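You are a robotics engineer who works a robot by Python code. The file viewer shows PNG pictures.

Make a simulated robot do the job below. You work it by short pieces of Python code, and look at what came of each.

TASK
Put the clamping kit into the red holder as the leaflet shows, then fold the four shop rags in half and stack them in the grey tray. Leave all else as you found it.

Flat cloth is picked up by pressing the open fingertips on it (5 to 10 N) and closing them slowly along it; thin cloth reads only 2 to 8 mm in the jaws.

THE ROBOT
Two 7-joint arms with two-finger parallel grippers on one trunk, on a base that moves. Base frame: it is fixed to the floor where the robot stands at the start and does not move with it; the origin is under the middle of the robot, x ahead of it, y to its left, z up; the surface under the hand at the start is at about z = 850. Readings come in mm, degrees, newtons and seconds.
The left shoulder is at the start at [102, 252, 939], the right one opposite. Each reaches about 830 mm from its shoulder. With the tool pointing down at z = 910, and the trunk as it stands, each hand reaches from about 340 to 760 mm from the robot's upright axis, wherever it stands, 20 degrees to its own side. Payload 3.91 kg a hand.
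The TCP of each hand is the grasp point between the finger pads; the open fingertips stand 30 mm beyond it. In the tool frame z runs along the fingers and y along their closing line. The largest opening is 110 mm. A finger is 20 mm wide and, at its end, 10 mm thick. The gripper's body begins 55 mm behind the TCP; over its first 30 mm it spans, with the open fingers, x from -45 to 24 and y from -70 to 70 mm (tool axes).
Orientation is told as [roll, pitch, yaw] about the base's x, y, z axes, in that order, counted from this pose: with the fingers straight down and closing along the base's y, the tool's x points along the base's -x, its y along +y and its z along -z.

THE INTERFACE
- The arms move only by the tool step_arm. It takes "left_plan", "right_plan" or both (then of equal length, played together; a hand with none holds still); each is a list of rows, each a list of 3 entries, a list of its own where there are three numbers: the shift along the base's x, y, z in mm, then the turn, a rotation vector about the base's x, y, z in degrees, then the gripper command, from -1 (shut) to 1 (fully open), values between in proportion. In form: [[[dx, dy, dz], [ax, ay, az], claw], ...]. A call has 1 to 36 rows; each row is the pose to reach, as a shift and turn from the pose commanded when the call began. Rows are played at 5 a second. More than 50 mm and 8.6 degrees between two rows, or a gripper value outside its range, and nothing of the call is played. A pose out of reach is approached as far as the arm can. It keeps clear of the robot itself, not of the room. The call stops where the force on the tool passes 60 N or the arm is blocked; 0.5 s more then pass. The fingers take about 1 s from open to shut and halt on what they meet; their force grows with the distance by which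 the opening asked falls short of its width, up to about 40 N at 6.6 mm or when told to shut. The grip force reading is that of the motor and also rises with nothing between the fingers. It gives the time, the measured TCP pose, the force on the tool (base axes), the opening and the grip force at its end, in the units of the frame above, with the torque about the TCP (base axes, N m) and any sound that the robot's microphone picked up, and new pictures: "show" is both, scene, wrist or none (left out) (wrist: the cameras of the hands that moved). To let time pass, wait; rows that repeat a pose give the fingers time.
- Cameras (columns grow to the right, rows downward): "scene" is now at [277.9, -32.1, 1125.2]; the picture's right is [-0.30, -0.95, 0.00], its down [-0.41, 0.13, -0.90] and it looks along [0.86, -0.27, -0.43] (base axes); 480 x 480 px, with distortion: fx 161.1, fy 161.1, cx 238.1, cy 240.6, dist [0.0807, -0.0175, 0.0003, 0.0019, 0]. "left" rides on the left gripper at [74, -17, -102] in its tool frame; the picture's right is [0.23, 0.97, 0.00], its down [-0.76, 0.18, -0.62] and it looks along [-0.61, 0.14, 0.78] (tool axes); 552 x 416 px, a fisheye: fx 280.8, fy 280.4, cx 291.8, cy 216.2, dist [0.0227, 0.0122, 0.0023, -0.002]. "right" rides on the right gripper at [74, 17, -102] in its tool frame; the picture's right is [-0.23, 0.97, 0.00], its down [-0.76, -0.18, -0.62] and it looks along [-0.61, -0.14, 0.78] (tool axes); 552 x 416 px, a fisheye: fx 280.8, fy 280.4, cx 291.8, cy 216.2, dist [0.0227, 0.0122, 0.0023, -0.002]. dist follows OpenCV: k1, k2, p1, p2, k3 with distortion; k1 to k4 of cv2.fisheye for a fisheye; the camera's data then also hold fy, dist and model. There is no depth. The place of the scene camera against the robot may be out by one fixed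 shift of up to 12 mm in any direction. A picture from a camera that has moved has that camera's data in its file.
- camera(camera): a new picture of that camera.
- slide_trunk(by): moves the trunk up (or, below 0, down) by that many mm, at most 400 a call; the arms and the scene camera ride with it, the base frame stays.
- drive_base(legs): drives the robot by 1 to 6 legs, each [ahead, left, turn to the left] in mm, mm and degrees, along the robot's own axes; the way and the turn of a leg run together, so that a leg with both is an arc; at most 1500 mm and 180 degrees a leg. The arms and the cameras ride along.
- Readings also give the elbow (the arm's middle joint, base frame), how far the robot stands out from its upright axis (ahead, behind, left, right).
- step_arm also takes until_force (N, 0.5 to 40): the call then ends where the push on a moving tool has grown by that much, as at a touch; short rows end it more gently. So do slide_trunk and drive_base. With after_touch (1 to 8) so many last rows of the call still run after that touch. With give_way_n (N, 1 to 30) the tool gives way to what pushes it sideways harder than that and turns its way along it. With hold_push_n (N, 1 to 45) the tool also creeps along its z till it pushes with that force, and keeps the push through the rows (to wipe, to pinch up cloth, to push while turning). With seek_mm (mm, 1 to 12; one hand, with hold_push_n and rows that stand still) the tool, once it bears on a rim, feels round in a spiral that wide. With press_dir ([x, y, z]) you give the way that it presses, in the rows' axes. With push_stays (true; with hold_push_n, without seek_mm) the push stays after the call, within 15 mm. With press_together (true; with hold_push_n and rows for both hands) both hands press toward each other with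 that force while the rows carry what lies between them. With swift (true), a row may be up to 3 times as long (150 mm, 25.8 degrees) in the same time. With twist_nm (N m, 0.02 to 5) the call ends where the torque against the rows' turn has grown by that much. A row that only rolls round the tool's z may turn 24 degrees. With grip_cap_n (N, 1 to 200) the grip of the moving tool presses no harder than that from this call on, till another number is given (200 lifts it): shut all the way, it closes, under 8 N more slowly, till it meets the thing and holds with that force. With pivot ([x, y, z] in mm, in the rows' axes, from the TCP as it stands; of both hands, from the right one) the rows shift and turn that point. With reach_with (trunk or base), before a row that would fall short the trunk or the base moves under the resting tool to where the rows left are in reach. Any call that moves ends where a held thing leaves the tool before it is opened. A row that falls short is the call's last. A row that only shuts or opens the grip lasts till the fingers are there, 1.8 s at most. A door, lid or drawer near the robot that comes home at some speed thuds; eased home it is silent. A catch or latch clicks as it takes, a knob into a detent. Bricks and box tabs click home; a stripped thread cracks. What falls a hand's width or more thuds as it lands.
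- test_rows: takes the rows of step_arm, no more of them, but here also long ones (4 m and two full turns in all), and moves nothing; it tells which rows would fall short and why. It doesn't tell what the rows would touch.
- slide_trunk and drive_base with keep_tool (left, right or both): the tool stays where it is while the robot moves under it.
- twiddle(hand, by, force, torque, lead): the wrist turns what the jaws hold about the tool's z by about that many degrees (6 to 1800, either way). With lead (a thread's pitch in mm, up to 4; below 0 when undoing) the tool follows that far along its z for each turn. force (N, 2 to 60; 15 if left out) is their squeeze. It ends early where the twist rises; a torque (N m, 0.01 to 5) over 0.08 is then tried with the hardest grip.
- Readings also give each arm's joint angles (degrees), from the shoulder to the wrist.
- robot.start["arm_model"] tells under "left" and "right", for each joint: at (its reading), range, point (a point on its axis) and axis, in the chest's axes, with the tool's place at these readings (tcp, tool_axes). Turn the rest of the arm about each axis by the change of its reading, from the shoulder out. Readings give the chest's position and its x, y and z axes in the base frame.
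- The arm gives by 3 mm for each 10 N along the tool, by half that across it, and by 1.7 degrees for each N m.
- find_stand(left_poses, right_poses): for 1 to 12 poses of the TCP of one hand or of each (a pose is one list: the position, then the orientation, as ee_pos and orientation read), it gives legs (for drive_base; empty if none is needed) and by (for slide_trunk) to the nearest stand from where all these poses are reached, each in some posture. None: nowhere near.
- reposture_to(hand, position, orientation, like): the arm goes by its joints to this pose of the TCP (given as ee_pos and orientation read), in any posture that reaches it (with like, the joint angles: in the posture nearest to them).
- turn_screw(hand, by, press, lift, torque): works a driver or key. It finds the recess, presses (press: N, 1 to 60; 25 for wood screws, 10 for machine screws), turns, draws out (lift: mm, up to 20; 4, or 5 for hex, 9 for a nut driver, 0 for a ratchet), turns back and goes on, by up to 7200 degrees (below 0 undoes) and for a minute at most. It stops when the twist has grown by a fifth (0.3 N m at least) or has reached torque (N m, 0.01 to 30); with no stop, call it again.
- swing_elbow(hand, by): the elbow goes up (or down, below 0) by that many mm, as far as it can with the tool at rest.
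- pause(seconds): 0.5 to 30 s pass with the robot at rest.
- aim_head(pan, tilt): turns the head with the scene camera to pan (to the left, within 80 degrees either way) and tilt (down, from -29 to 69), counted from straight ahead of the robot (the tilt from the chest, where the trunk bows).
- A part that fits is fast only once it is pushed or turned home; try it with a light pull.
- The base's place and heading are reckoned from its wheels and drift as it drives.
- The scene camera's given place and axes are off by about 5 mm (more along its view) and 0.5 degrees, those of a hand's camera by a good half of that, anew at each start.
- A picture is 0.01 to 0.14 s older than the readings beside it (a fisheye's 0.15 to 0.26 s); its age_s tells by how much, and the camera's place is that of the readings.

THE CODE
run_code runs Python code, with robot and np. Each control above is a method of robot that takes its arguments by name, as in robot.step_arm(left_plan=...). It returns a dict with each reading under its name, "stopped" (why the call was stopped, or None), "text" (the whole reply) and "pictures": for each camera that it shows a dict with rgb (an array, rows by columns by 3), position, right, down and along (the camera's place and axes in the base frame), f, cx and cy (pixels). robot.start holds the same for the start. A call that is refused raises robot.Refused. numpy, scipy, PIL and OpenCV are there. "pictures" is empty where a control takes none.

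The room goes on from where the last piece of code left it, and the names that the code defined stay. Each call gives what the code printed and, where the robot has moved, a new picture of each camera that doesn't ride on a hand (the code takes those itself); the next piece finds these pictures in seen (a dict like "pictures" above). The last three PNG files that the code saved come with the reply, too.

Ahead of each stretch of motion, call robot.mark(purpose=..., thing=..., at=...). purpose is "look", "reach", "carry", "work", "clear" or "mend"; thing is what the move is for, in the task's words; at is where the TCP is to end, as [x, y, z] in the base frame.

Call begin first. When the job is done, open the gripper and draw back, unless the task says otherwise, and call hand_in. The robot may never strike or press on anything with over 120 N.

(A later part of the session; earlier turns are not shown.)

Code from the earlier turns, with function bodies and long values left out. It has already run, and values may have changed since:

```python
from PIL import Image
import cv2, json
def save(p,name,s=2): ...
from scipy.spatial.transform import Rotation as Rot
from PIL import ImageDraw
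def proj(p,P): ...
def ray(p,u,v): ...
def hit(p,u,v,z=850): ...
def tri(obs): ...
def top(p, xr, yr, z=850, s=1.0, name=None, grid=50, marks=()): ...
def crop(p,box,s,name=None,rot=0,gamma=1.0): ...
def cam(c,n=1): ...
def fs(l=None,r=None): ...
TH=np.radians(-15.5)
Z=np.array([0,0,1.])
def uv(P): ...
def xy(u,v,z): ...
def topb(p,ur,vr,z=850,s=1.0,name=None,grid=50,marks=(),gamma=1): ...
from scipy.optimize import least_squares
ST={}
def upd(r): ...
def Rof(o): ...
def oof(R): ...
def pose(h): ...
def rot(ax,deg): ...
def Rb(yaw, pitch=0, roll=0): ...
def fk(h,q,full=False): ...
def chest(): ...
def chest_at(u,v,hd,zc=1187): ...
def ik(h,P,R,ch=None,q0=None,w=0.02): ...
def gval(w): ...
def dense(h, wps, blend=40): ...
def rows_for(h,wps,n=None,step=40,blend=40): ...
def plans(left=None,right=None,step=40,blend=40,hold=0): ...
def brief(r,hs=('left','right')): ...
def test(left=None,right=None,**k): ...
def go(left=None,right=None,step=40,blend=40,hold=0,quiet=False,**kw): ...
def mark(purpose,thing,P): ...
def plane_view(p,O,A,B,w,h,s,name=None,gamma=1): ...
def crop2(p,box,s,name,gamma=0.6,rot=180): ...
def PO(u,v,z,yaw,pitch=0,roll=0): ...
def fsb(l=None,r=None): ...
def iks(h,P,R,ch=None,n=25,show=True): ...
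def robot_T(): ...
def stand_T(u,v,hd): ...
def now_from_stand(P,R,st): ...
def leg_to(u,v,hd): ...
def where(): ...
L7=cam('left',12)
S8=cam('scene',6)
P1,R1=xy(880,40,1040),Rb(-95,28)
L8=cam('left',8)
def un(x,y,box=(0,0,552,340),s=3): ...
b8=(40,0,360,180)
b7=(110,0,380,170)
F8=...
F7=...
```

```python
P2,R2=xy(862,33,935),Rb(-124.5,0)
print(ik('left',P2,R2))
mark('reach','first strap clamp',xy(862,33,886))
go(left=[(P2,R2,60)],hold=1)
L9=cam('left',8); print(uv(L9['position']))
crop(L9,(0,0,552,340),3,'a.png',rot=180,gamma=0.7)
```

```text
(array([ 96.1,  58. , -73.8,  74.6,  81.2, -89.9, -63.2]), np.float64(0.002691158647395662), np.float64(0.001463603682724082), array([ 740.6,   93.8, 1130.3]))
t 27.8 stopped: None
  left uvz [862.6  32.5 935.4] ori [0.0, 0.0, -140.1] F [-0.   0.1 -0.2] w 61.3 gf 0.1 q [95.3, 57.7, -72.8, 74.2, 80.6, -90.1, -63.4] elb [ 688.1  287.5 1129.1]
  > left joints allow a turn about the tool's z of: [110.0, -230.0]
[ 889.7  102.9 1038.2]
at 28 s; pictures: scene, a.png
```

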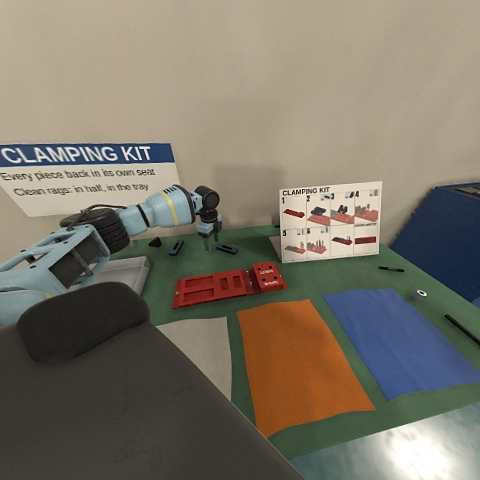

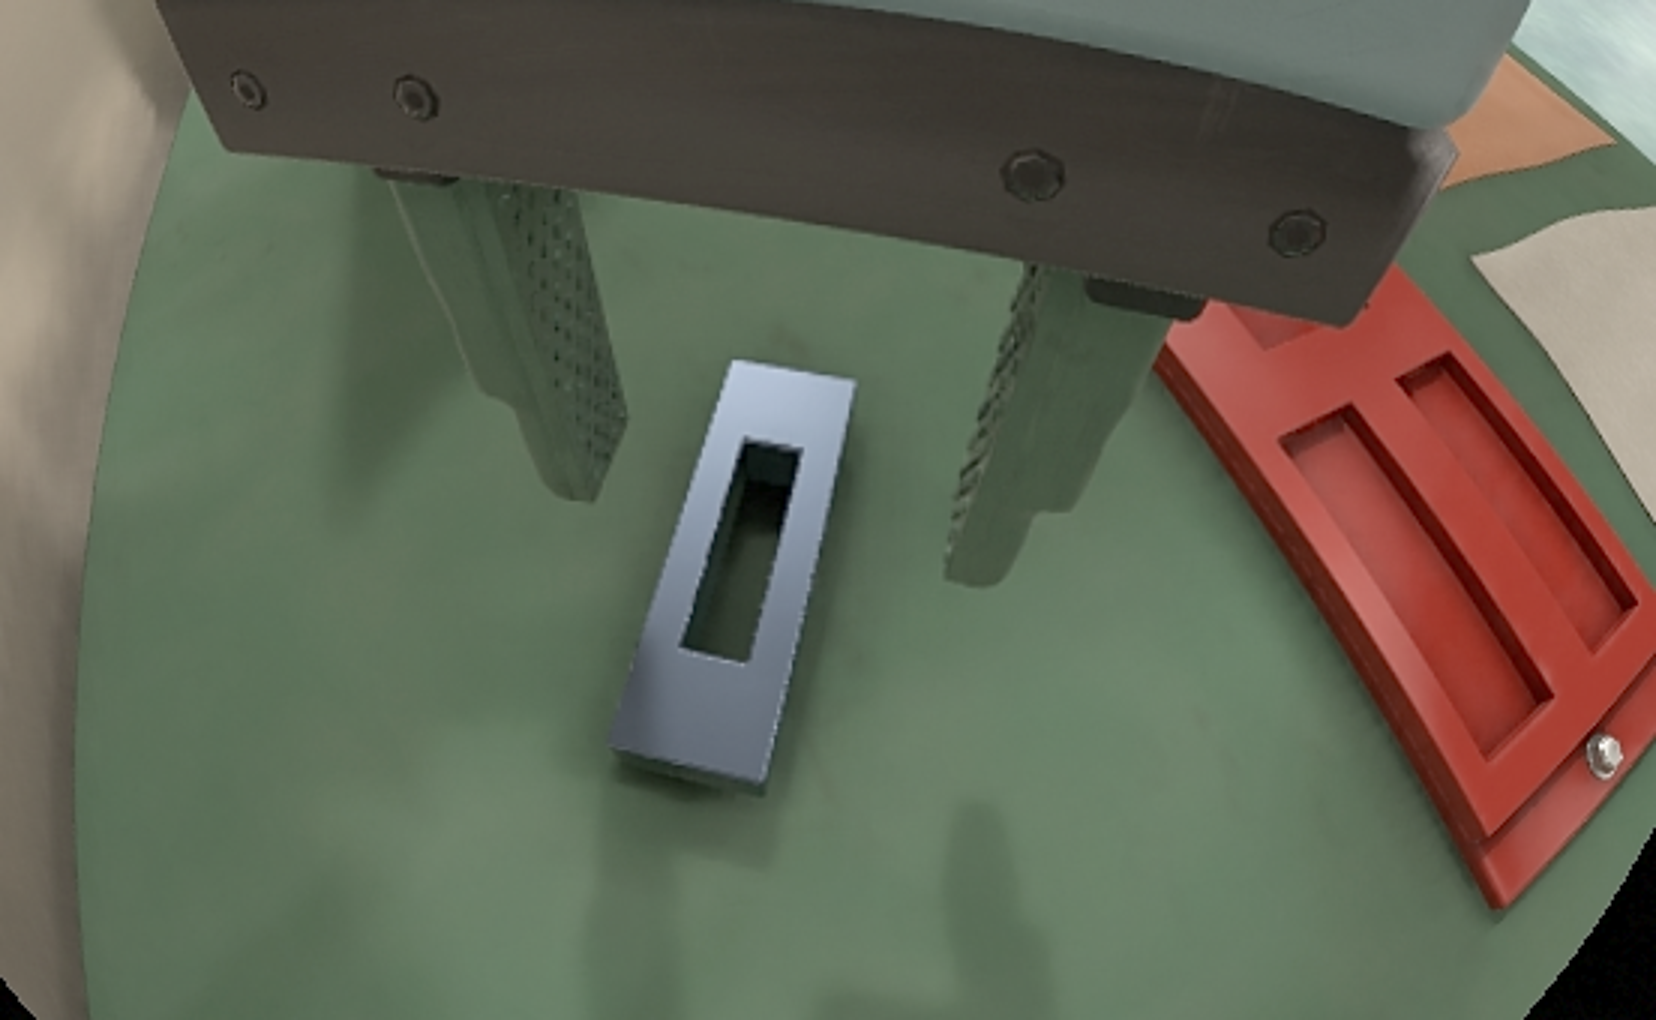

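```python
from scipy.ndimage import map_coordinates, gaussian_filter
def adj(p,d):
    q=dict(p); M=np.stack([p['right'],p['down'],p['along']],1)
    u_,_,vt=np.linalg.svd(M); M=u_@vt
    q['position']=p['position']+M@d[:3]; M=M@Rot.from_rotvec(np.radians(d[3:6])).as_matrix()
    q['right'],q['down'],q['along']=M[:,0],M[:,1],M[:,2]; return q
def rect(ca,cb,ha,hb,z):
    c=[(ca+ha,cb+hb,z),(ca+ha,cb-hb,z),(ca-ha,cb-hb,z),(ca-ha,cb+hb,z)]
    return [(c[i],c[(i+1)%4]) for i in range(4)]
def circ(ca,cb,r,z,n=12):
    c=[(ca+r*np.cos(t),cb+r*np.sin(t),z) for t in np.arange(n)*2*np.pi/n]
    return [(c[i],c[(i+1)%n]) for i in range(n)]
HG=dict(cu=28.2,cw=16.7,cv=99.5,cl=51.,sw=12.9,sl=26.7,s1=9.,s2=-39.5,hw=55.5,plR=-64.,plL=162.,bz=23.,bL=-111.,bR=-195.,hu=27.,h1=-130.,h2=-175.,hr=6.8,dz=7.)
def holder_segs(g):
    S=rect(g['cu'],g['cv'],g['cw'],g['cl'],0)+rect(-g['cu'],g['cv'],g['cw'],g['cl'],0)+rect(0,g['s1'],g['sl'],g['sw'],0)+rect(0,g['s2'],g['sl'],g['sw'],0)
    S+=rect(0,(g['plR']+g['plL'])/2,g['hw'],(g['plL']-g['plR'])/2,0)+rect(0,(g['bL']+g['bR'])/2,g['hw'],(g['bL']-g['bR'])/2,g['bz'])
    for a in(g['hu'],-g['hu']):
        for b in(g['h1'],g['h2']): S+=circ(a,b,g['hr'],g['bz'])
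    return np.array(S,float)
def place(S,x):  # x: u,v,z,yaw[,tilt a, tilt b]
    M=rot(Z,np.degrees(TH)+x[3])
    if len(x)>4: M=M@Rot.from_rotvec(np.radians([x[4],x[5],0])).as_matrix()
    return S@M.T+xy(*x[:3])
def gmask(p,h,w,toolP,toolR):
    m=np.zeros(p['rgb'].shape[:2],np.uint8)
    for sg in(1,-1):
        pts=np.array([(x,sg*(w/2+y),z) for x in(-12,12) for y,z in((-1.5,32),(12,32),(20,5),(26,-60),(-1.5,-60))])
        q=proj(p,pts@toolR.T+toolP); cv2.fillConvexPoly(m,cv2.convexHull(q.astype(np.int32)),1)
    ys=np.linspace(-76,76,30); q=proj(p,np.array([(24,y,-53) for y in ys])@toolR.T+toolP)
    q=q[np.argsort(q[:,0])]; poly=np.vstack([q,[[q[-1,0]+40,416],[q[0,0]-40,416]]]); cv2.fillPoly(m,[poly.astype(np.int32)],1)
    return m
def find_edges(p,W,search=3,mask=None,sp=2.5,minG=4,use=None):
    im=p.get('_g')
    if im is None: im=p['_g']=np.stack([gaussian_filter(255*(p['rgb'][...,k]/255.)**0.8,0.5) for k in range(3)])
    out=[]; offs=np.arange(-search-1,search+1.01,0.25)
    for i,(A,B) in enumerate(W):
        if use is not None and i not in use: continue
        qa,qb=proj(p,np.array([A,B]))
        if qa[0]<-1e3 or qb[0]<-1e3: continue
        L=np.linalg.norm(qa-qb); n=max(1,int(L/sp)); m=min(0.45,2.0/max(L,1e-6)) if L>10 else 0
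        ts=m+(1-2*m)*(np.arange(n)+.5)/n; P=A+ts[:,None]*(B-A); q=proj(p,P); q2=proj(p,P+1e-3*(B-A))
        for t,a,b in zip(ts,q,q2):
            if not(4<a[0]<im.shape[2]-5 and 4<a[1]<im.shape[1]-5): continue
            if mask is not None and mask[int(a[1]),int(a[0])]: continue
            d=(b-a)/np.linalg.norm(b-a); nr=np.array([-d[1],d[0]])
            pr=0
            for k in(-0.8,0,0.8):
                c=a+k*d+offs[:,None]*nr; pr=pr+np.stack([map_coordinates(ch,[c[:,1],c[:,0]],order=1,mode='nearest') for ch in im])/3
            G=np.linalg.norm(pr[:,8:]-pr[:,:-8],axis=0)/2; o=offs[4:-4]
            G=gaussian_filter(G,1.0); pk=[j for j in range(1,len(G)-1) if G[j]>=G[j-1] and G[j]>G[j+1] and G[j]>minG]
            if not pk: continue
            j=max(pk,key=lambda j:G[j]*np.exp(-0.5*(o[j]/(search*0.7))**2))
            dd=0.5*(G[j-1]-G[j+1])/(G[j-1]-2*G[j]+G[j+1]-1e-9)
            out.append((i,t,*nr,*(a+(o[j]+0.25*dd)*nr)))
    return np.array(out).reshape(-1,6)
def eres(p,W,E):
    if len(E)==0: return np.zeros(0)
    i=E[:,0].astype(int); P=W[i,0]+E[:,1:2]*(W[i,1]-W[i,0]); return ((proj(p,P)-E[:,4:6])*E[:,2:4]).sum(1)
def overlay(p,Ws,box,s,name=None,gamma=0.7,pts=()):
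    a=(255*(p['rgb']/255.)**gamma).astype(np.uint8)
    I=Image.fromarray(a).crop(box); I=I.resize((I.width*s,I.height*s),Image.BICUBIC); d=ImageDraw.Draw(I,'RGBA')
    cols=[(0,255,255,200),(255,255,0,200),(255,0,255,200),(0,255,0,200)]
    for k,W in enumerate(Ws):
        for A,B in W:
            q=proj(p,A+np.linspace(0,1,8)[:,None]*(B-A))
            if q.min()<-1e3: continue
            q=(q+0.5-box[:2])*s; d.line([tuple(x) for x in q],fill=cols[k%4],width=1)
    for P in pts:
        q=(proj(p,P)[0]+0.5-box[:2])*s; d.ellipse([q[0]-3,q[1]-3,q[0]+3,q[1]+3],outline=(255,255,0,255))
    I=I.rotate(180 if p['model']=='fisheye' else 0)
    if name:I.save(name)
    return I
MOUNT={'left':np.array([74,-17,-102.]),'right':np.array([74,17,-102.])}
def tool_of(p,h):
    M=np.stack([p['right'],p['down'],p['along']],1); R=M@CAMR[h].T; return p['position']-R@CAMT[h],R
CAMR={};CAMT={}
for h,p in(('left',L9),('right',cam('right'))):
    P_,R_=pose(h); CAMR[h]=R_.T@np.stack([p['right'],p['down'],p['along']],1); CAMT[h]=R_.T@(p['position']-P_); print(CAMT[h])
SG=dict(w=16.2,l=50.,sw=7.,sl=25.,h=16.)
def strap_segs(g): return np.array(rect(0,0,g['l'],g['w'],0)+rect(0,0,g['sl'],g['sw'],0),float)
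views=[L7,L8,L9];wid=[110,101,61]
masks=[gmask(p,'left',w,*tool_of(p,'left')) for p,w in zip(views,wid)]
hk=[k for k in HG if k not in('dz','cv')];sk=['w','l','sw','sl']
def unpack(x):
    g=dict(HG);g.update(zip(hk,x[8:8+len(hk)]));o=8+len(hk);s=dict(SG);s.update(zip(sk,x[o:o+4]));o+=4
    return place(holder_segs(g),x[0:4]),place(strap_segs(s),x[4:8]),[adj(adj(p,x[o:o+6]),x[o+6+6*i:o+12+6*i]) for i,p in enumerate(views)],g,s,o
x=np.r_[675.5,0,864.5,1.5, 862,32.5,865,-124.8,[HG[k] for k in hk],[SG[k] for k in sk],np.zeros(24)]
x0=x.copy()
for it,se in enumerate([6,4,3,2,1.5]):
    WH,WS,ps,g,s,o=unpack(x); EH=[find_edges(p,WH,se,m) for p,m in zip(ps,masks)];ES=[find_edges(p,WS,se,m) for p,m in zip(ps,masks)]
    def f(x):
        WH,WS,ps,g,s,o=unpack(x)
        r=np.concatenate([eres(p,WH,E) for p,E in zip(ps,EH)]+[eres(p,WS,E) for p,E in zip(ps,ES)]); c=se/4
        r=np.sign(r)*np.sqrt(np.log1p((r/c)**2))*0.5
        return np.r_[r,(x[8:o]-x0[8:o])/(0.3 if it==0 else 3),x[o:o+6]/np.array([2,2,3,.3,.3,.3]),x[o+6:]/np.tile([1.2,1.2,1.2,.15,.15,.15],3)]
    x=least_squares(f,x,max_nfev=15).x
WH,WS,ps,g,s,o=unpack(x)
np.set_printoptions(precision=2)
print(x[:8]);print({k:round(v,2) for k,v in g.items()},{k:round(v,2) for k,v in s.items()});print(x[o:].reshape(-1,6))
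print([np.median(np.abs(eres(p,WH,E))) for p,E in zip(ps,EH)])
overlay(ps[0],[WH,WS],(110,0,380,170),5,'a.png');overlay(ps[1],[WH,WS],(40,0,360,180),5,'b.png');overlay(ps[2],[WH,WS],(0,20,380,260),4,'c.png')
```

```text
[  73.3  -17.7 -102.8]
[  73.9   16.9 -101.6]
[ 678.33   -1.31  865.29   -1.21  862.26   32.17  867.67 -123.33]
{'cu': np.float64(28.18), 'cw': np.float64(17.01), 'cv': 99.5, 'cl': np.float64(50.66), 'sw': np.float64(13.5), 'sl': np.float64(27.06), 's1': np.float64(9.74), 's2': np.float64(-38.27), 'hw': np.float64(56.04), 'plR': np.float64(-63.11), 'plL': np.float64(164.36), 'bz': np.float64(21.23), 'bL': np.float64(-110.32), 'bR': np.float64(-195.4), 'hu': np.float64(26.06), 'h1': np.float64(-130.43), 'h2': np.float64(-175.4), 'hr': np.float64(6.52), 'dz': 7.0} {'w': np.float64(16.04), 'l': np.float64(49.67), 'sw': np.float64(7.22), 'sl': np.float64(26.85), 'h': 16.0}
[[-1.35  1.25  3.04  0.28  0.28  0.18]
 [ 0.46  2.02 -0.36 -0.25 -0.18  0.12]
 [-0.45 -1.11  0.28  0.18  0.04 -0.02]
 [-0.5  -0.46  0.56  0.14  0.21 -0.06]]
[np.float64(0.08254592727451926), np.float64(0.05921607290224653), np.float64(0.07254514881853397)]
at 28 s; pictures: a.png, b.png, c.png
```

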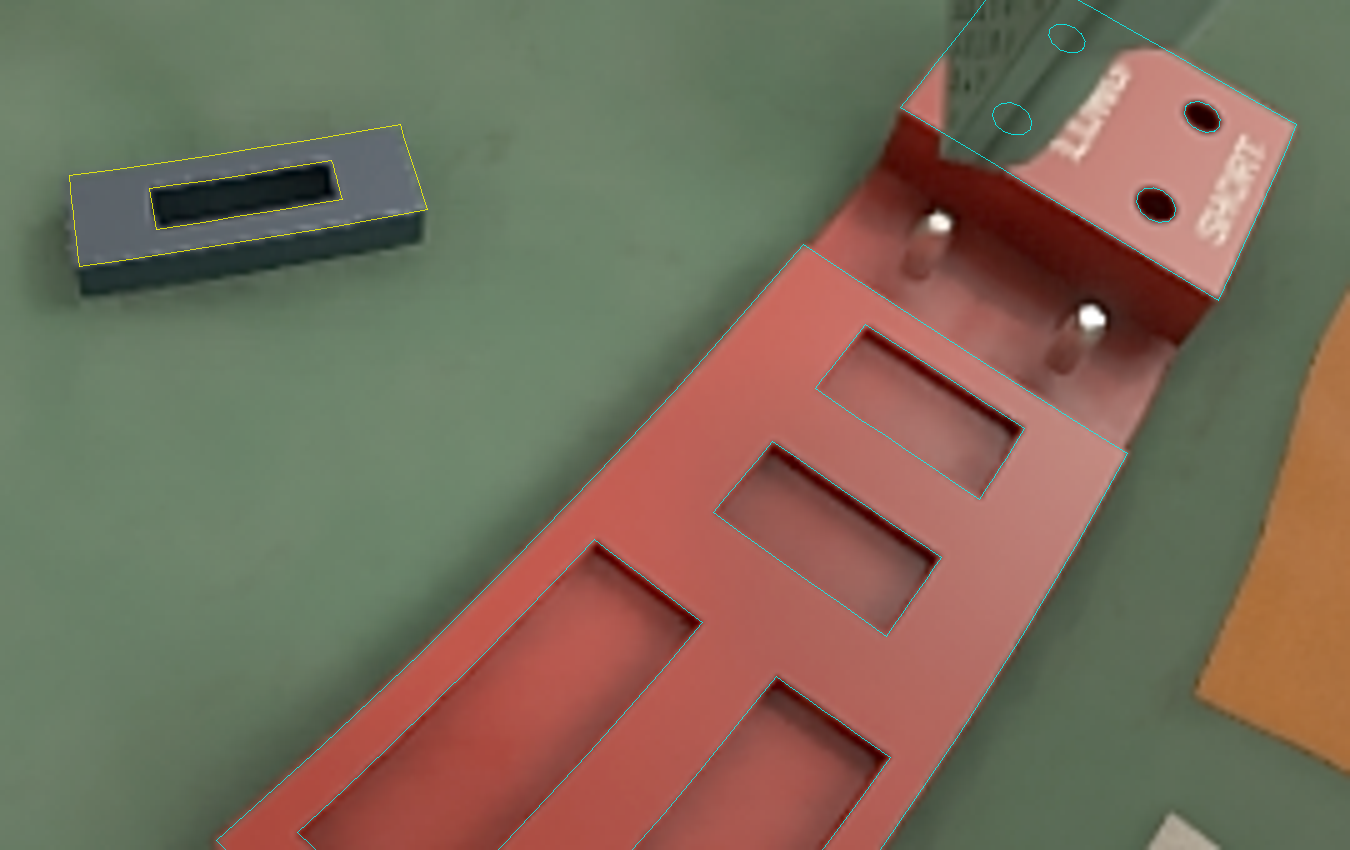

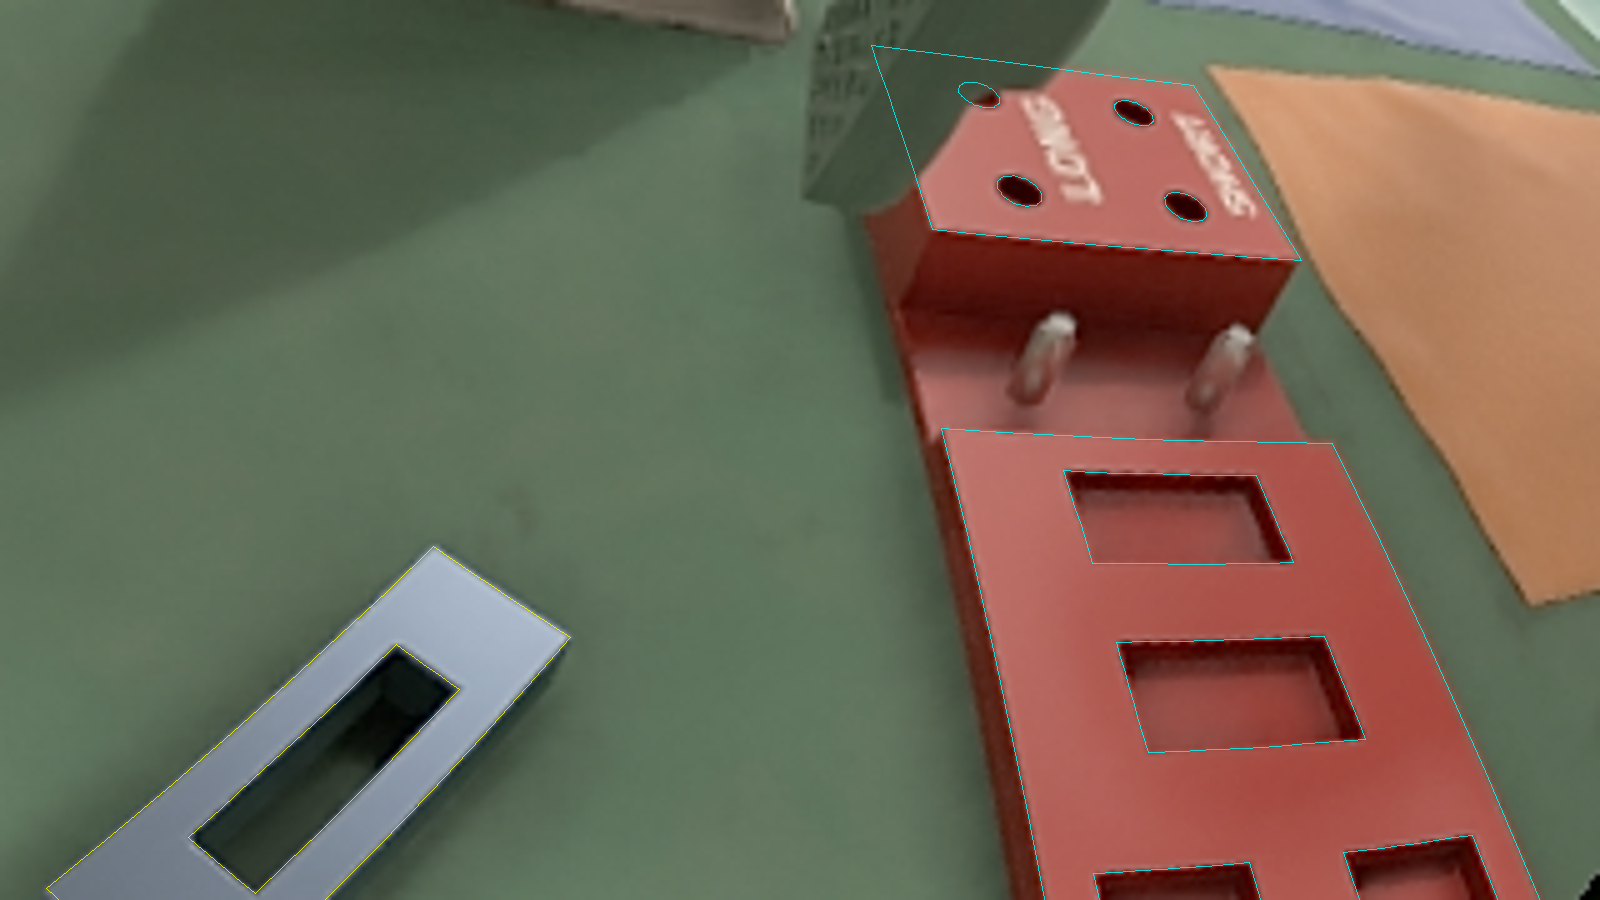

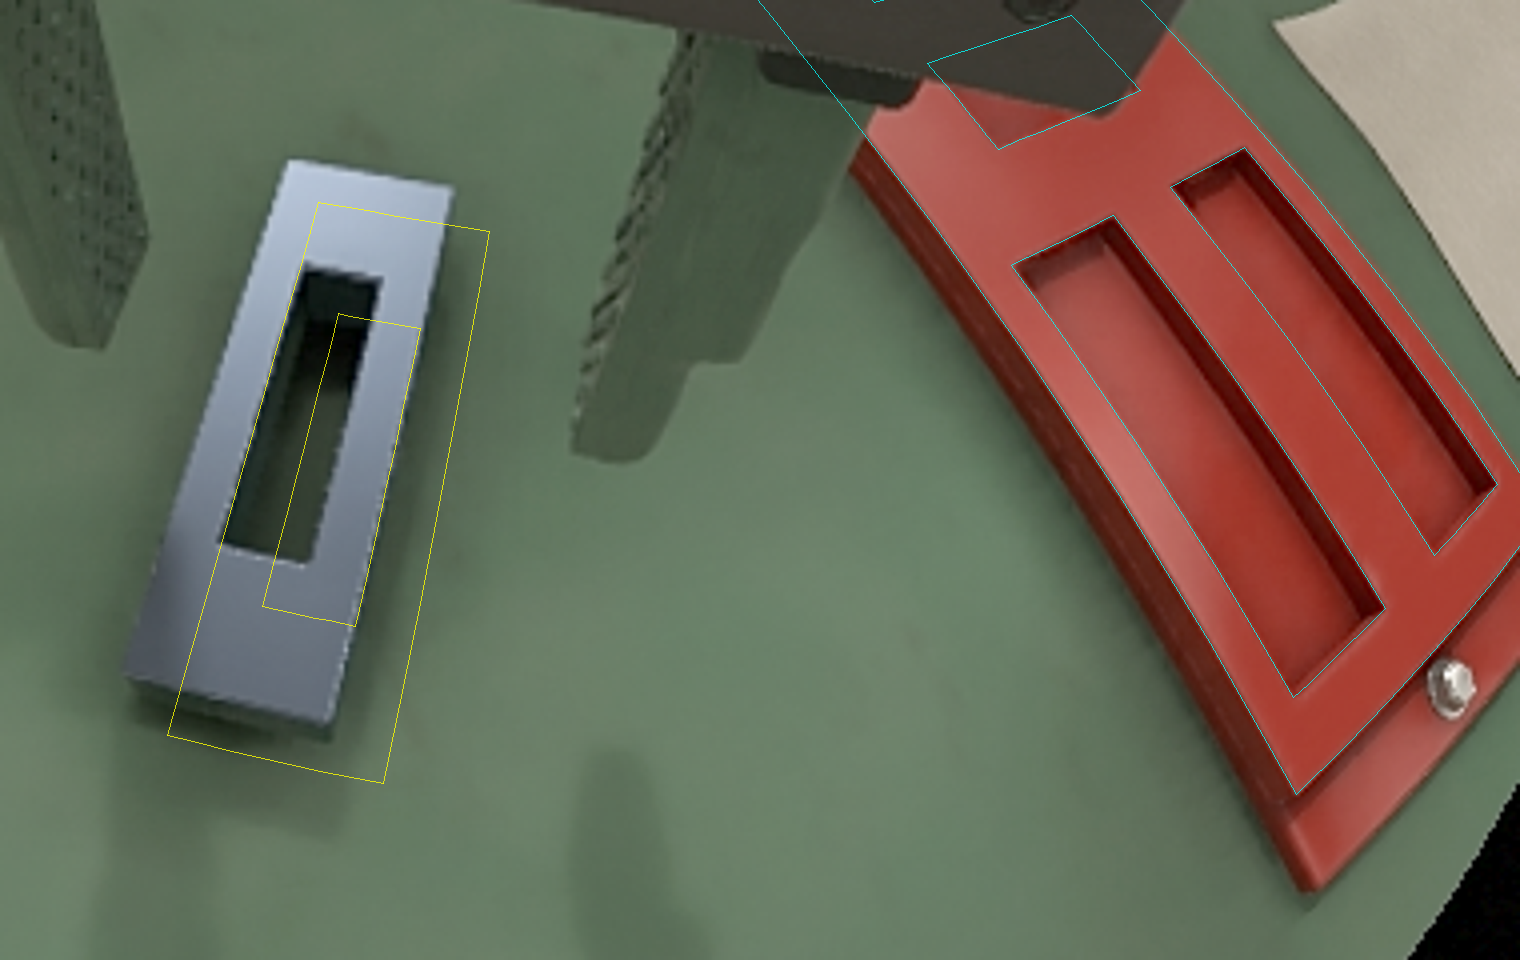

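```python
L9b=cam('left',4); print(uv(L9b['position']), np.abs(L9b['rgb'].astype(int)-L9['rgb']).mean())
c9=dict(st1=(733,360),st2=(857,381),st3=(767,784),st4=(610,745),sl1=(744,437),sl2=(803,449),sl3=(679,647))
for k,v in c9.items():
    s_=f'{k} L9 {uv(hit(L9,*un(*v),867))}'
    if k in F8: s_+=f" L8 {uv(hit(L8,*un(*F8[k],b8,5),867))} L7 {uv(hit(L7,*un(*F7[k],b7,5),867))}"
    print(s_)
for k,v in dict(cBBR=(1277,437),cBFR=(1351,403),cFBR=(1395,379),cFFR=(1450,352)).items():
    print(k,uv(hit(L9,*un(*v),865)),uv(hit(L8,*un(*F8[k],b8,5),865)),uv(hit(L7,*un(*F7[k],b7,5),865)))
S9=cam('scene',6)
A=crop(S8,(140,220,300,320),5);B=crop(S9,(140,220,300,320),5)
I=Image.new('RGB',(800,1000));I.paste(A,(0,0));I.paste(B,(0,500));I.save('a.png')
```

```text
[ 889.66  102.89 1038.2 ] 1.335243636194723
st1 L9 [849.82 -31.48 867.  ] L8 [847.81 -19.87 867.  ] L7 [844.06 -15.28 867.  ]
st2 L9 [822.41 -13.23 867.  ] L8 [820.97  -1.37 867.  ] L7 [820.06   1.97 867.  ]
st3 L9 [880.2   72.53 867.  ]
st4 L9 [907.28  54.18 867.  ]
sl1 L9 [855.45  -7.53 867.  ] L8 [853.22   5.24 867.  ] L7 [849.95  10.21 867.  ]
sl2 L9 [843.34   0.99 867.  ] L8 [841.14  12.75 867.  ] L7 [840.36  17.49 867.  ]
sl3 L9 [887.04  38.35 867.  ] L8 [882.96  50.68 867.  ] L7 [879.23  53.46 867.  ]
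cBBR [719.9   46.76 865.  ] [722.27  47.31 865.  ] [720.55  49.48 865.  ]
cBFR [685.95  48.09 865.  ] [688.59  47.99 865.  ] [687.77  50.03 865.  ]
cFBR [661.39  48.13 865.  ] [665.17  48.31 865.  ] [664.66  50.08 865.  ]
cFFR [627.1   49.42 865.  ] [631.23  49.41 865.  ] [631.57  50.7  865.  ]
at 28 s; pictures: a.png
```

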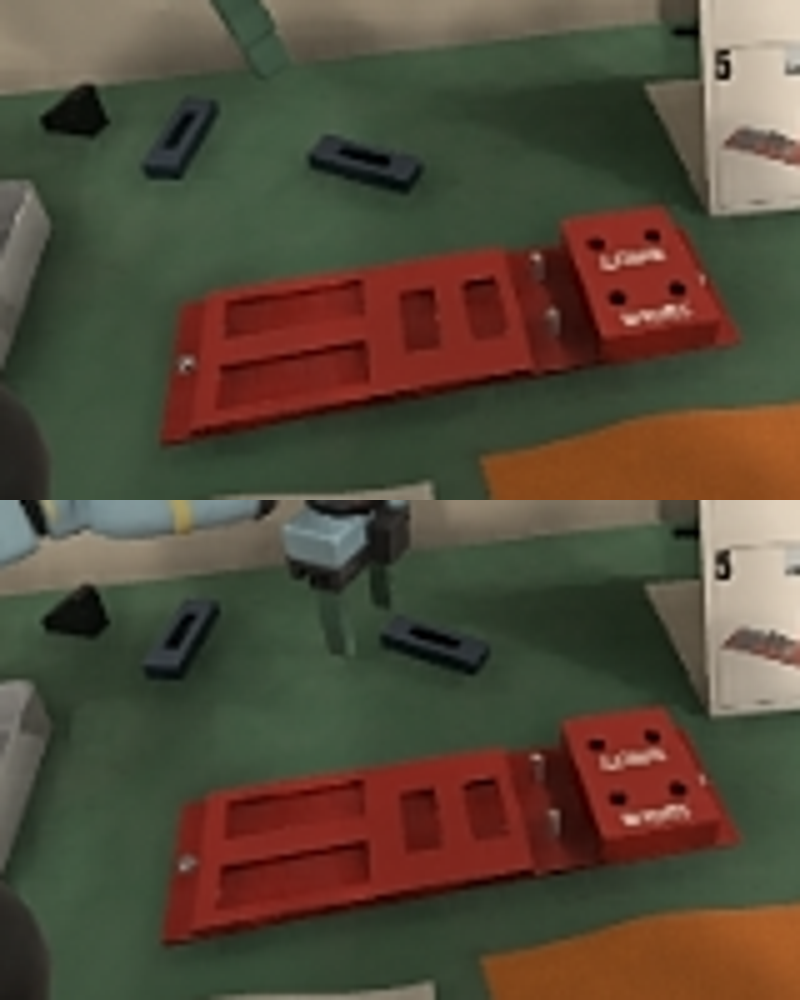

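```python
S9=cam('scene',8); L9c=cam('left',4)
W_old=place(strap_segs(s),[862.3,32.2,867,-123.3]);W_new=place(strap_segs(s),[865,20.5,867,-124])
P_,R_=pose('left')
tips=[P_+R_@np.array([0,sg*35,30]) for sg in(1,-1)]
A=overlay(S8,[W_old,W_new,WH],(140,220,300,320),7);B=overlay(S9,[W_old,W_new,WH],(140,220,300,320),7,pts=tips)
I=Image.new('RGB',(1120,1400));I.paste(A,(0,0));I.paste(B,(0,700));I.save('a.png')
overlay(L9c,[W_old,W_new,WH],(0,0,552,416),2,'b.png')
print(S8['position'],S9['position'],S8['along'],S9['along'])
```

```text
[ 299.3  -62.8 1359. ] [ 299.   -62.1 1360.2] [ 0.71 -0.35 -0.62] [ 0.71 -0.35 -0.62]
at 28 s; pictures: a.png, b.png
```

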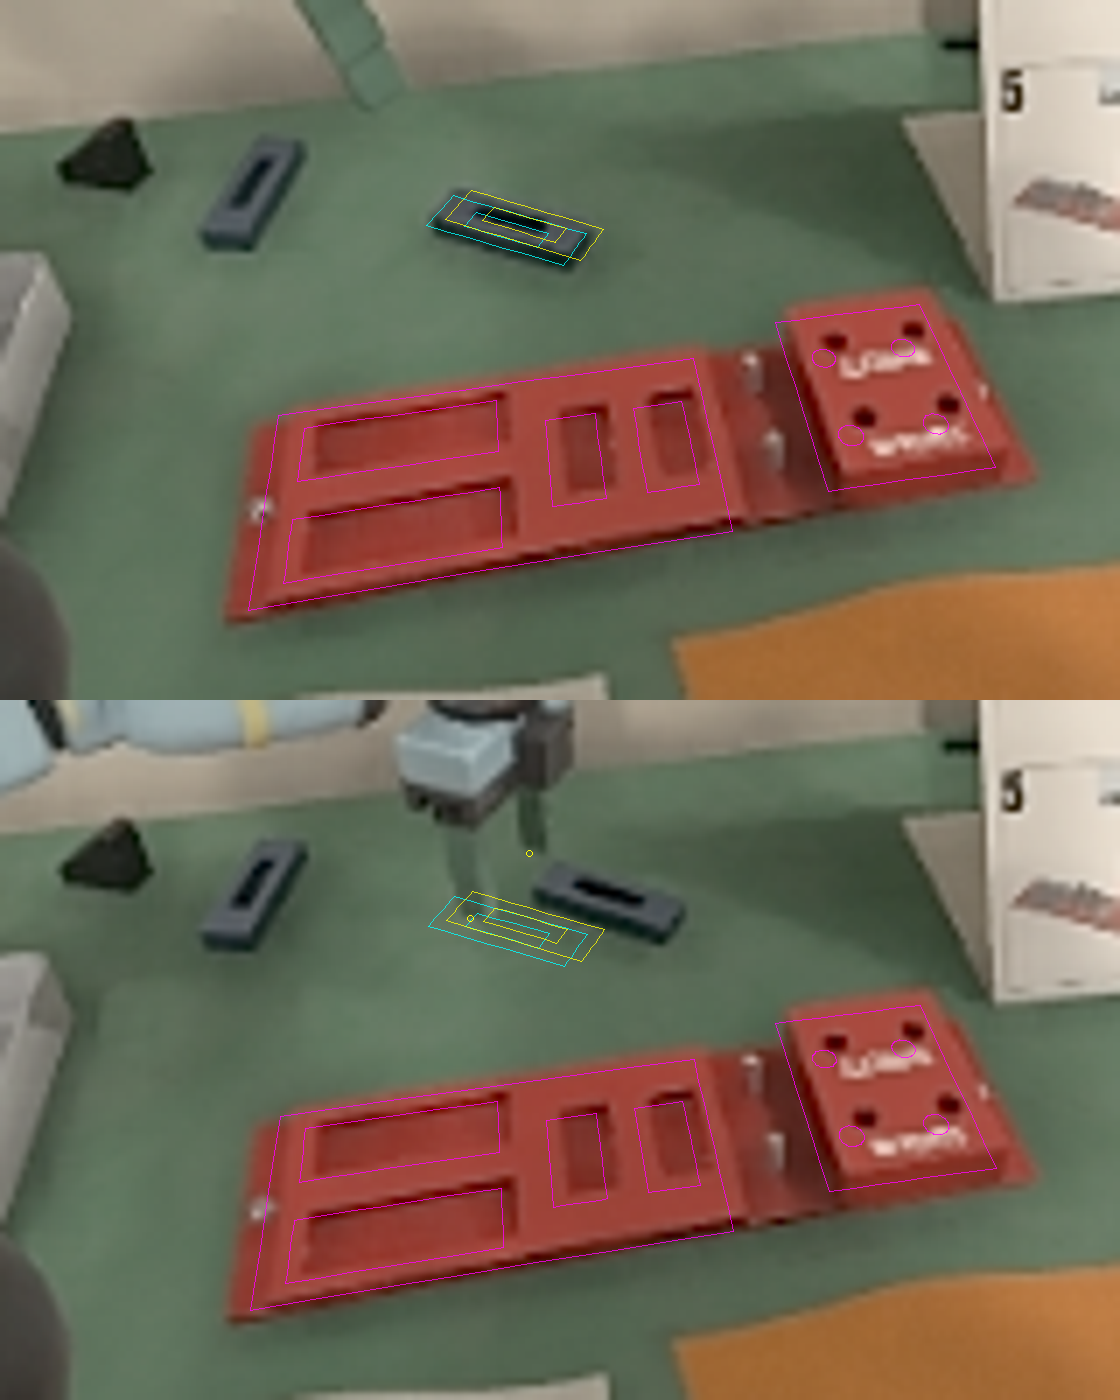

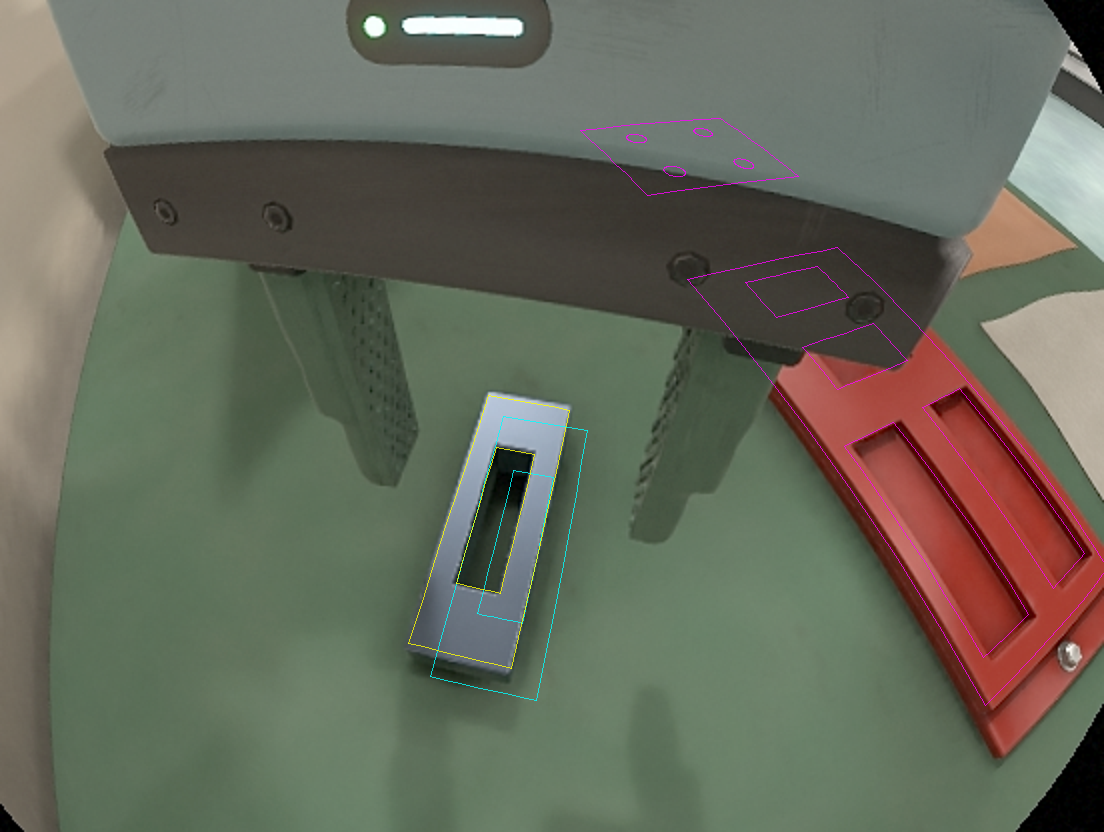

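```python
def blob(p,box):
    a=p['rgb'][box[1]:box[3],box[0]:box[2]].astype(int)
    m=((a[...,2]>=a[...,1]-1)&(a.sum(2)<260)).astype(np.uint8)
    n,lab,st,c=cv2.connectedComponentsWithStats(m)
    return [(st[i,4],c[i]+box[:2]) for i in range(1,n) if st[i,4]>15]
for nm,p in(('S8',S8),('S9',S9),('seen',seen['scene'] if 'scene' in seen else S9)):
    for ar,c in blob(p,(160,235,260,265)): print(nm,ar,c,uv(hit(p,*c,862)))
for row in range(240,262,2):
    print(''.join('#' if (int(q[2])>=int(q[1])-1 and int(q.astype(int).sum())<260) else '.' for q in S8['rgb'][row,190:250]),' ',''.join('#' if (int(q[2])>=int(q[1])-1 and int(q.astype(int).sum())<260) else '.' for q in S9['rgb'][row,190:250]))
print(ST['t'])
```

```text
S8 94 [175.47 247.28] [936.85 197.52 862.  ]
S8 100 [212.65 251.99] [869.41  28.55 862.  ]
S9 92 [175.48 247.65] [934.91 198.24 862.  ]
S9 88 [226.64 248.12] [884.86 -37.6  862.  ]
seen 89 [175.58 247.55] [935.58 197.84 862.  ]
seen 84 [226.65 248.13] [884.81 -37.68 862.  ]
............................................................   ............................................................
............................................................   ............................................................
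............................................................   .............................###............................
............................................................   ............................##########......................
...............###..........................................   .............................################...............
.............############...................................   ...................................############.............
..............###################...........................   .........................................####...............
...................##############...........................   ............................................................
...........................#.##.............................   ............................................................
............................................................   ............................................................
............................................................   ............................................................
27.8
at 28 s; pictures: none, as the robot has not moved
```

```python
r=upd(robot.pause(seconds=0.6)); brief(r,['left'])
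S9=cam('scene',6); L10=cam('left',6)
for ar,c in blob(S9,(160,235,270,265)): print(ar,c,uv(hit(S9,*c,862)))
overlay(L10,[W_old,W_new,WH],(0,0,552,416),2,'b.png')
```

```text
t 28.4 stopped: None
  left uvz [862.52  32.38 935.6 ] ori [0.1, -0.1, -140.0] F [ 0.07  0.12 -0.3 ] w 61.3 gf 0.1 q [95.3, 57.7, -72.8, 74.3, 80.7, -90.1, -63.4] elb [ 688.08  287.54 1129.1 ]
91 [175.48 247.68] [934.78 198.22 862.  ]
89 [226.47 248.12] [885.11 -36.84 862.  ]
at 28 s; pictures: scene, b.png
```

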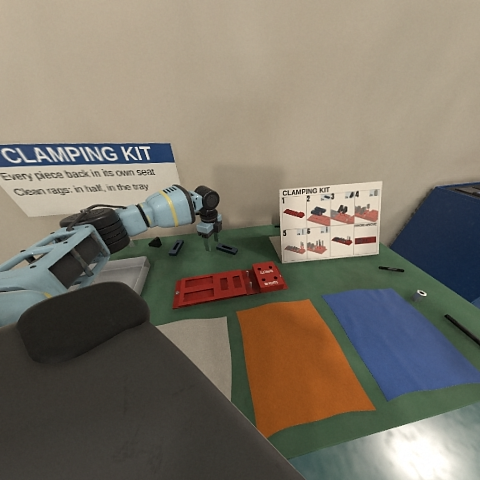

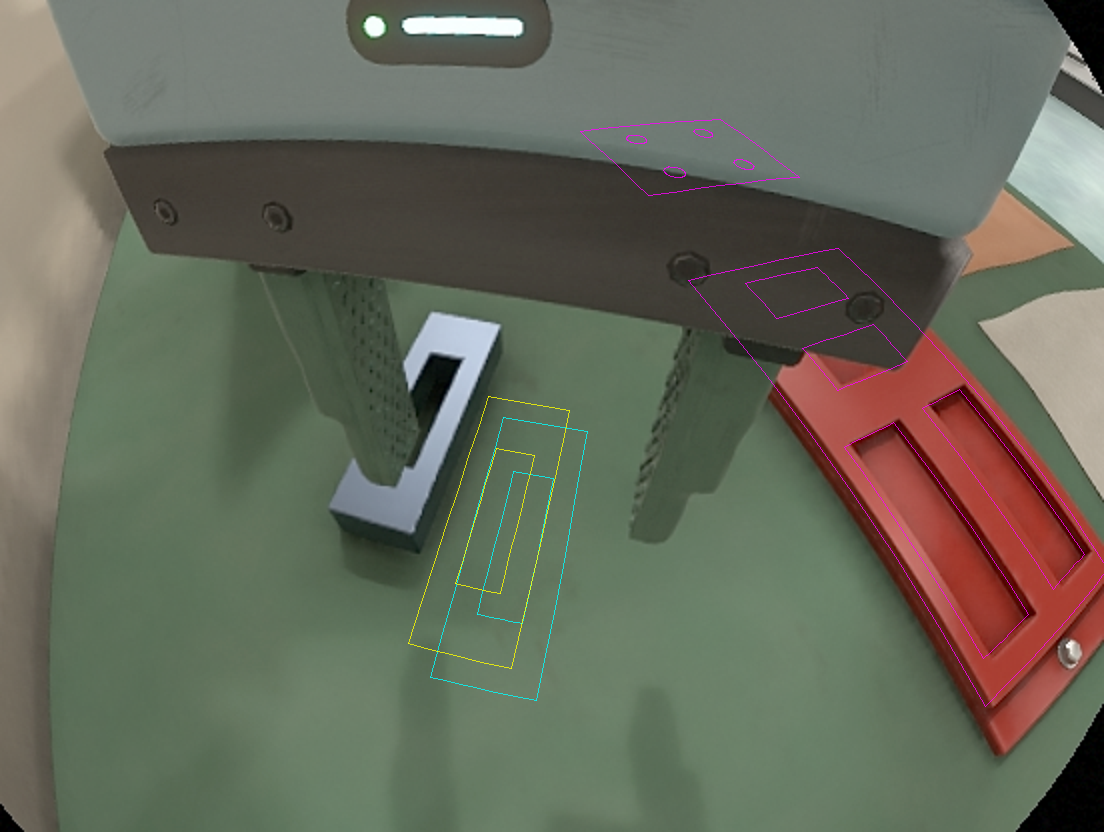

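```python
c10=[(432,312),(502,325),(418,535),(329,511)]
Q=np.array([uv(hit(L10,*un(*v,(0,0,552,416),2),867)) for v in c10]);print(Q,Q.mean(0))
d=(Q[0]+Q[1]-Q[2]-Q[3]); yaw=np.degrees(np.arctan2(d[1],d[0]));print(yaw)
views=[L7,L8,L10];masks=[gmask(p,'left',w,*tool_of(p,'left')) for p,w in zip(views,wid)]
x=np.r_[x,Q.mean(0)[:2],yaw]; x0=np.r_[x0,x[-3:]]
def unpack(x):
    g=dict(HG);g.update(zip(hk,x[8:8+len(hk)]));o=8+len(hk);s=dict(SG);s.update(zip(sk,x[o:o+4]));o+=4
    S_=strap_segs(s)
    return place(holder_segs(g),x[0:4]),[place(S_,x[4:8])]*2+[place(S_,[x[-3],x[-2],x[6],x[-1]])],[adj(adj(p,x[o:o+6]),x[o+6+6*i:o+12+6*i]) for i,p in enumerate(views)],g,s,o
for it,se in enumerate([4,3,2,1.5]):
    WH,WS,ps,g,s,o=unpack(x); EH=[find_edges(p,WH,se,m) for p,m in zip(ps,masks)];ES=[find_edges(p,W,se,m) for p,m,W in zip(ps,masks,WS)]
    def f(x):
        WH,WS,ps,g,s,o=unpack(x)
        r=np.concatenate([eres(p,WH,E) for p,E in zip(ps,EH)]+[eres(p,W,E) for p,E,W in zip(ps,ES,WS)]); c=se/4
        r=np.sign(r)*np.sqrt(np.log1p((r/c)**2))*0.5
        return np.r_[r,(x[8:o]-x0[8:o])/3,x[o:o+6]/np.array([2,2,3,.3,.3,.3]),x[o+6:-3]/np.tile([1.2,1.2,1.2,.15,.15,.15],3)]
    x=least_squares(f,x,max_nfev=15).x
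WH,WS,ps,g,s,o=unpack(x)
print(x[:8],x[-3:]);print({k:round(float(v),2) for k,v in g.items()},{k:round(float(v),2) for k,v in s.items()});print(x[o:-3].reshape(-1,6))
HG1=dict(g);SG1=dict(s);HX=x[:4].copy();CAL={'left':x[o:o+6].copy(),'right':np.zeros(6)}
# depths: draw lower outlines
Wb=place(np.array(rect(0,0,s['l'],s['w'],-16),float),[x[-3],x[-2],x[6],x[-1]])
Wp=place(np.array(rect(g['cu'],g['cv'],g['cw'],g['cl'],-8)+rect(-g['cu'],g['cv'],g['cw'],g['cl'],-8),float),x[:4])
overlay(ps[2],[WH,WS[2],Wb,Wp],(0,20,400,270),4,'a.png')
```

```text
[[858.15 -85.53 867.  ]
 [831.64 -65.63 867.  ]
 [892.57  17.79 867.  ]
 [920.28  -1.6  867.  ]] [875.66 -33.74 867.  ]
-126.33005233165603
[ 678.75   -2.03  866.27   -1.15  862.59   32.25  868.88 -123.07] [ 875.53  -32.38 -127.15]
{'cu': 28.13, 'cw': 16.97, 'cv': 99.5, 'cl': 50.42, 'sw': 13.51, 'sl': 27.03, 's1': 9.98, 's2': -38.06, 'hw': 55.95, 'plR': -62.93, 'plL': 164.13, 'bz': 21.49, 'bL': -109.9, 'bR': -195.15, 'hu': 26.05, 'h1': -130.05, 'h2': -175.12, 'hr': 6.53, 'dz': 7.0} {'w': 16.01, 'l': 50.01, 'sw': 7.17, 'sl': 26.87, 'h': 16.0}
[[-1.18  1.32  2.96  0.14  0.22  0.2 ]
 [ 0.4   2.   -0.46 -0.26 -0.12  0.03]
 [-0.65 -0.82 -0.02  0.18  0.16 -0.07]
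 [-0.17 -0.71  0.95  0.11  0.02  0.09]]
at 28 s; pictures: a.png
```

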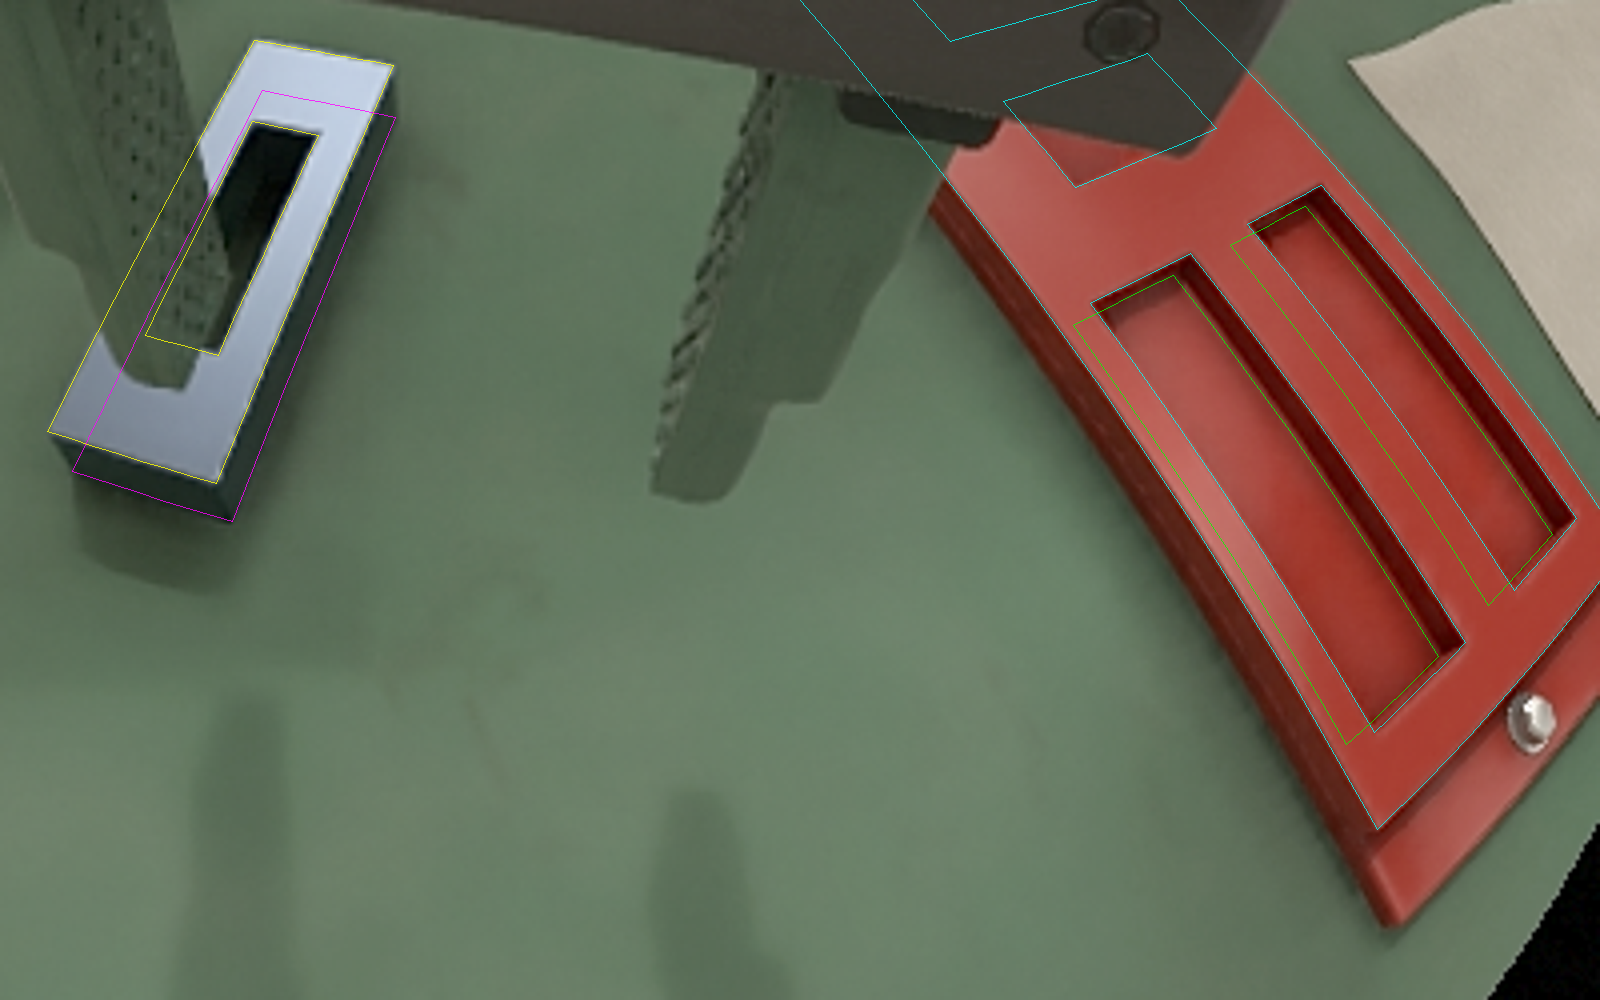

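```python
def finger_W(P,R,w,tip=30):
    S=[]
    for sg in(1,-1):
        y=sg*w/2
        S+=[((10,y,tip),(-10,y,tip)),((10,y,tip),(10,y,-50)),((-10,y,tip),(-10,y,-50)),((10,y,tip),(10,y+sg*10,tip))]
    return np.array(S,float)@R.T+P
P_,R_=pose('left')
CAMT['left']=R_.T@(L10['position']-P_);CAMR['left']=R_.T@np.stack([L10['right'],L10['down'],L10['along']],1);print(CAMT['left'],CAMR['left'].T)
Wf=finger_W(P_,R_,61.3)
overlay(adj(L10,CAL['left']),[Wf],(160,120,420,290),6,'a.png',gamma=0.6)
overlay(L10,[Wf],(160,120,420,290),6,'b.png',gamma=0.6)
```

```text
[  73.3   -17.53 -102.86] [[ 0.23  0.97  0.  ]
 [-0.76  0.18 -0.62]
 [-0.61  0.14  0.78]]
at 28 s; pictures: a.png, b.png
```

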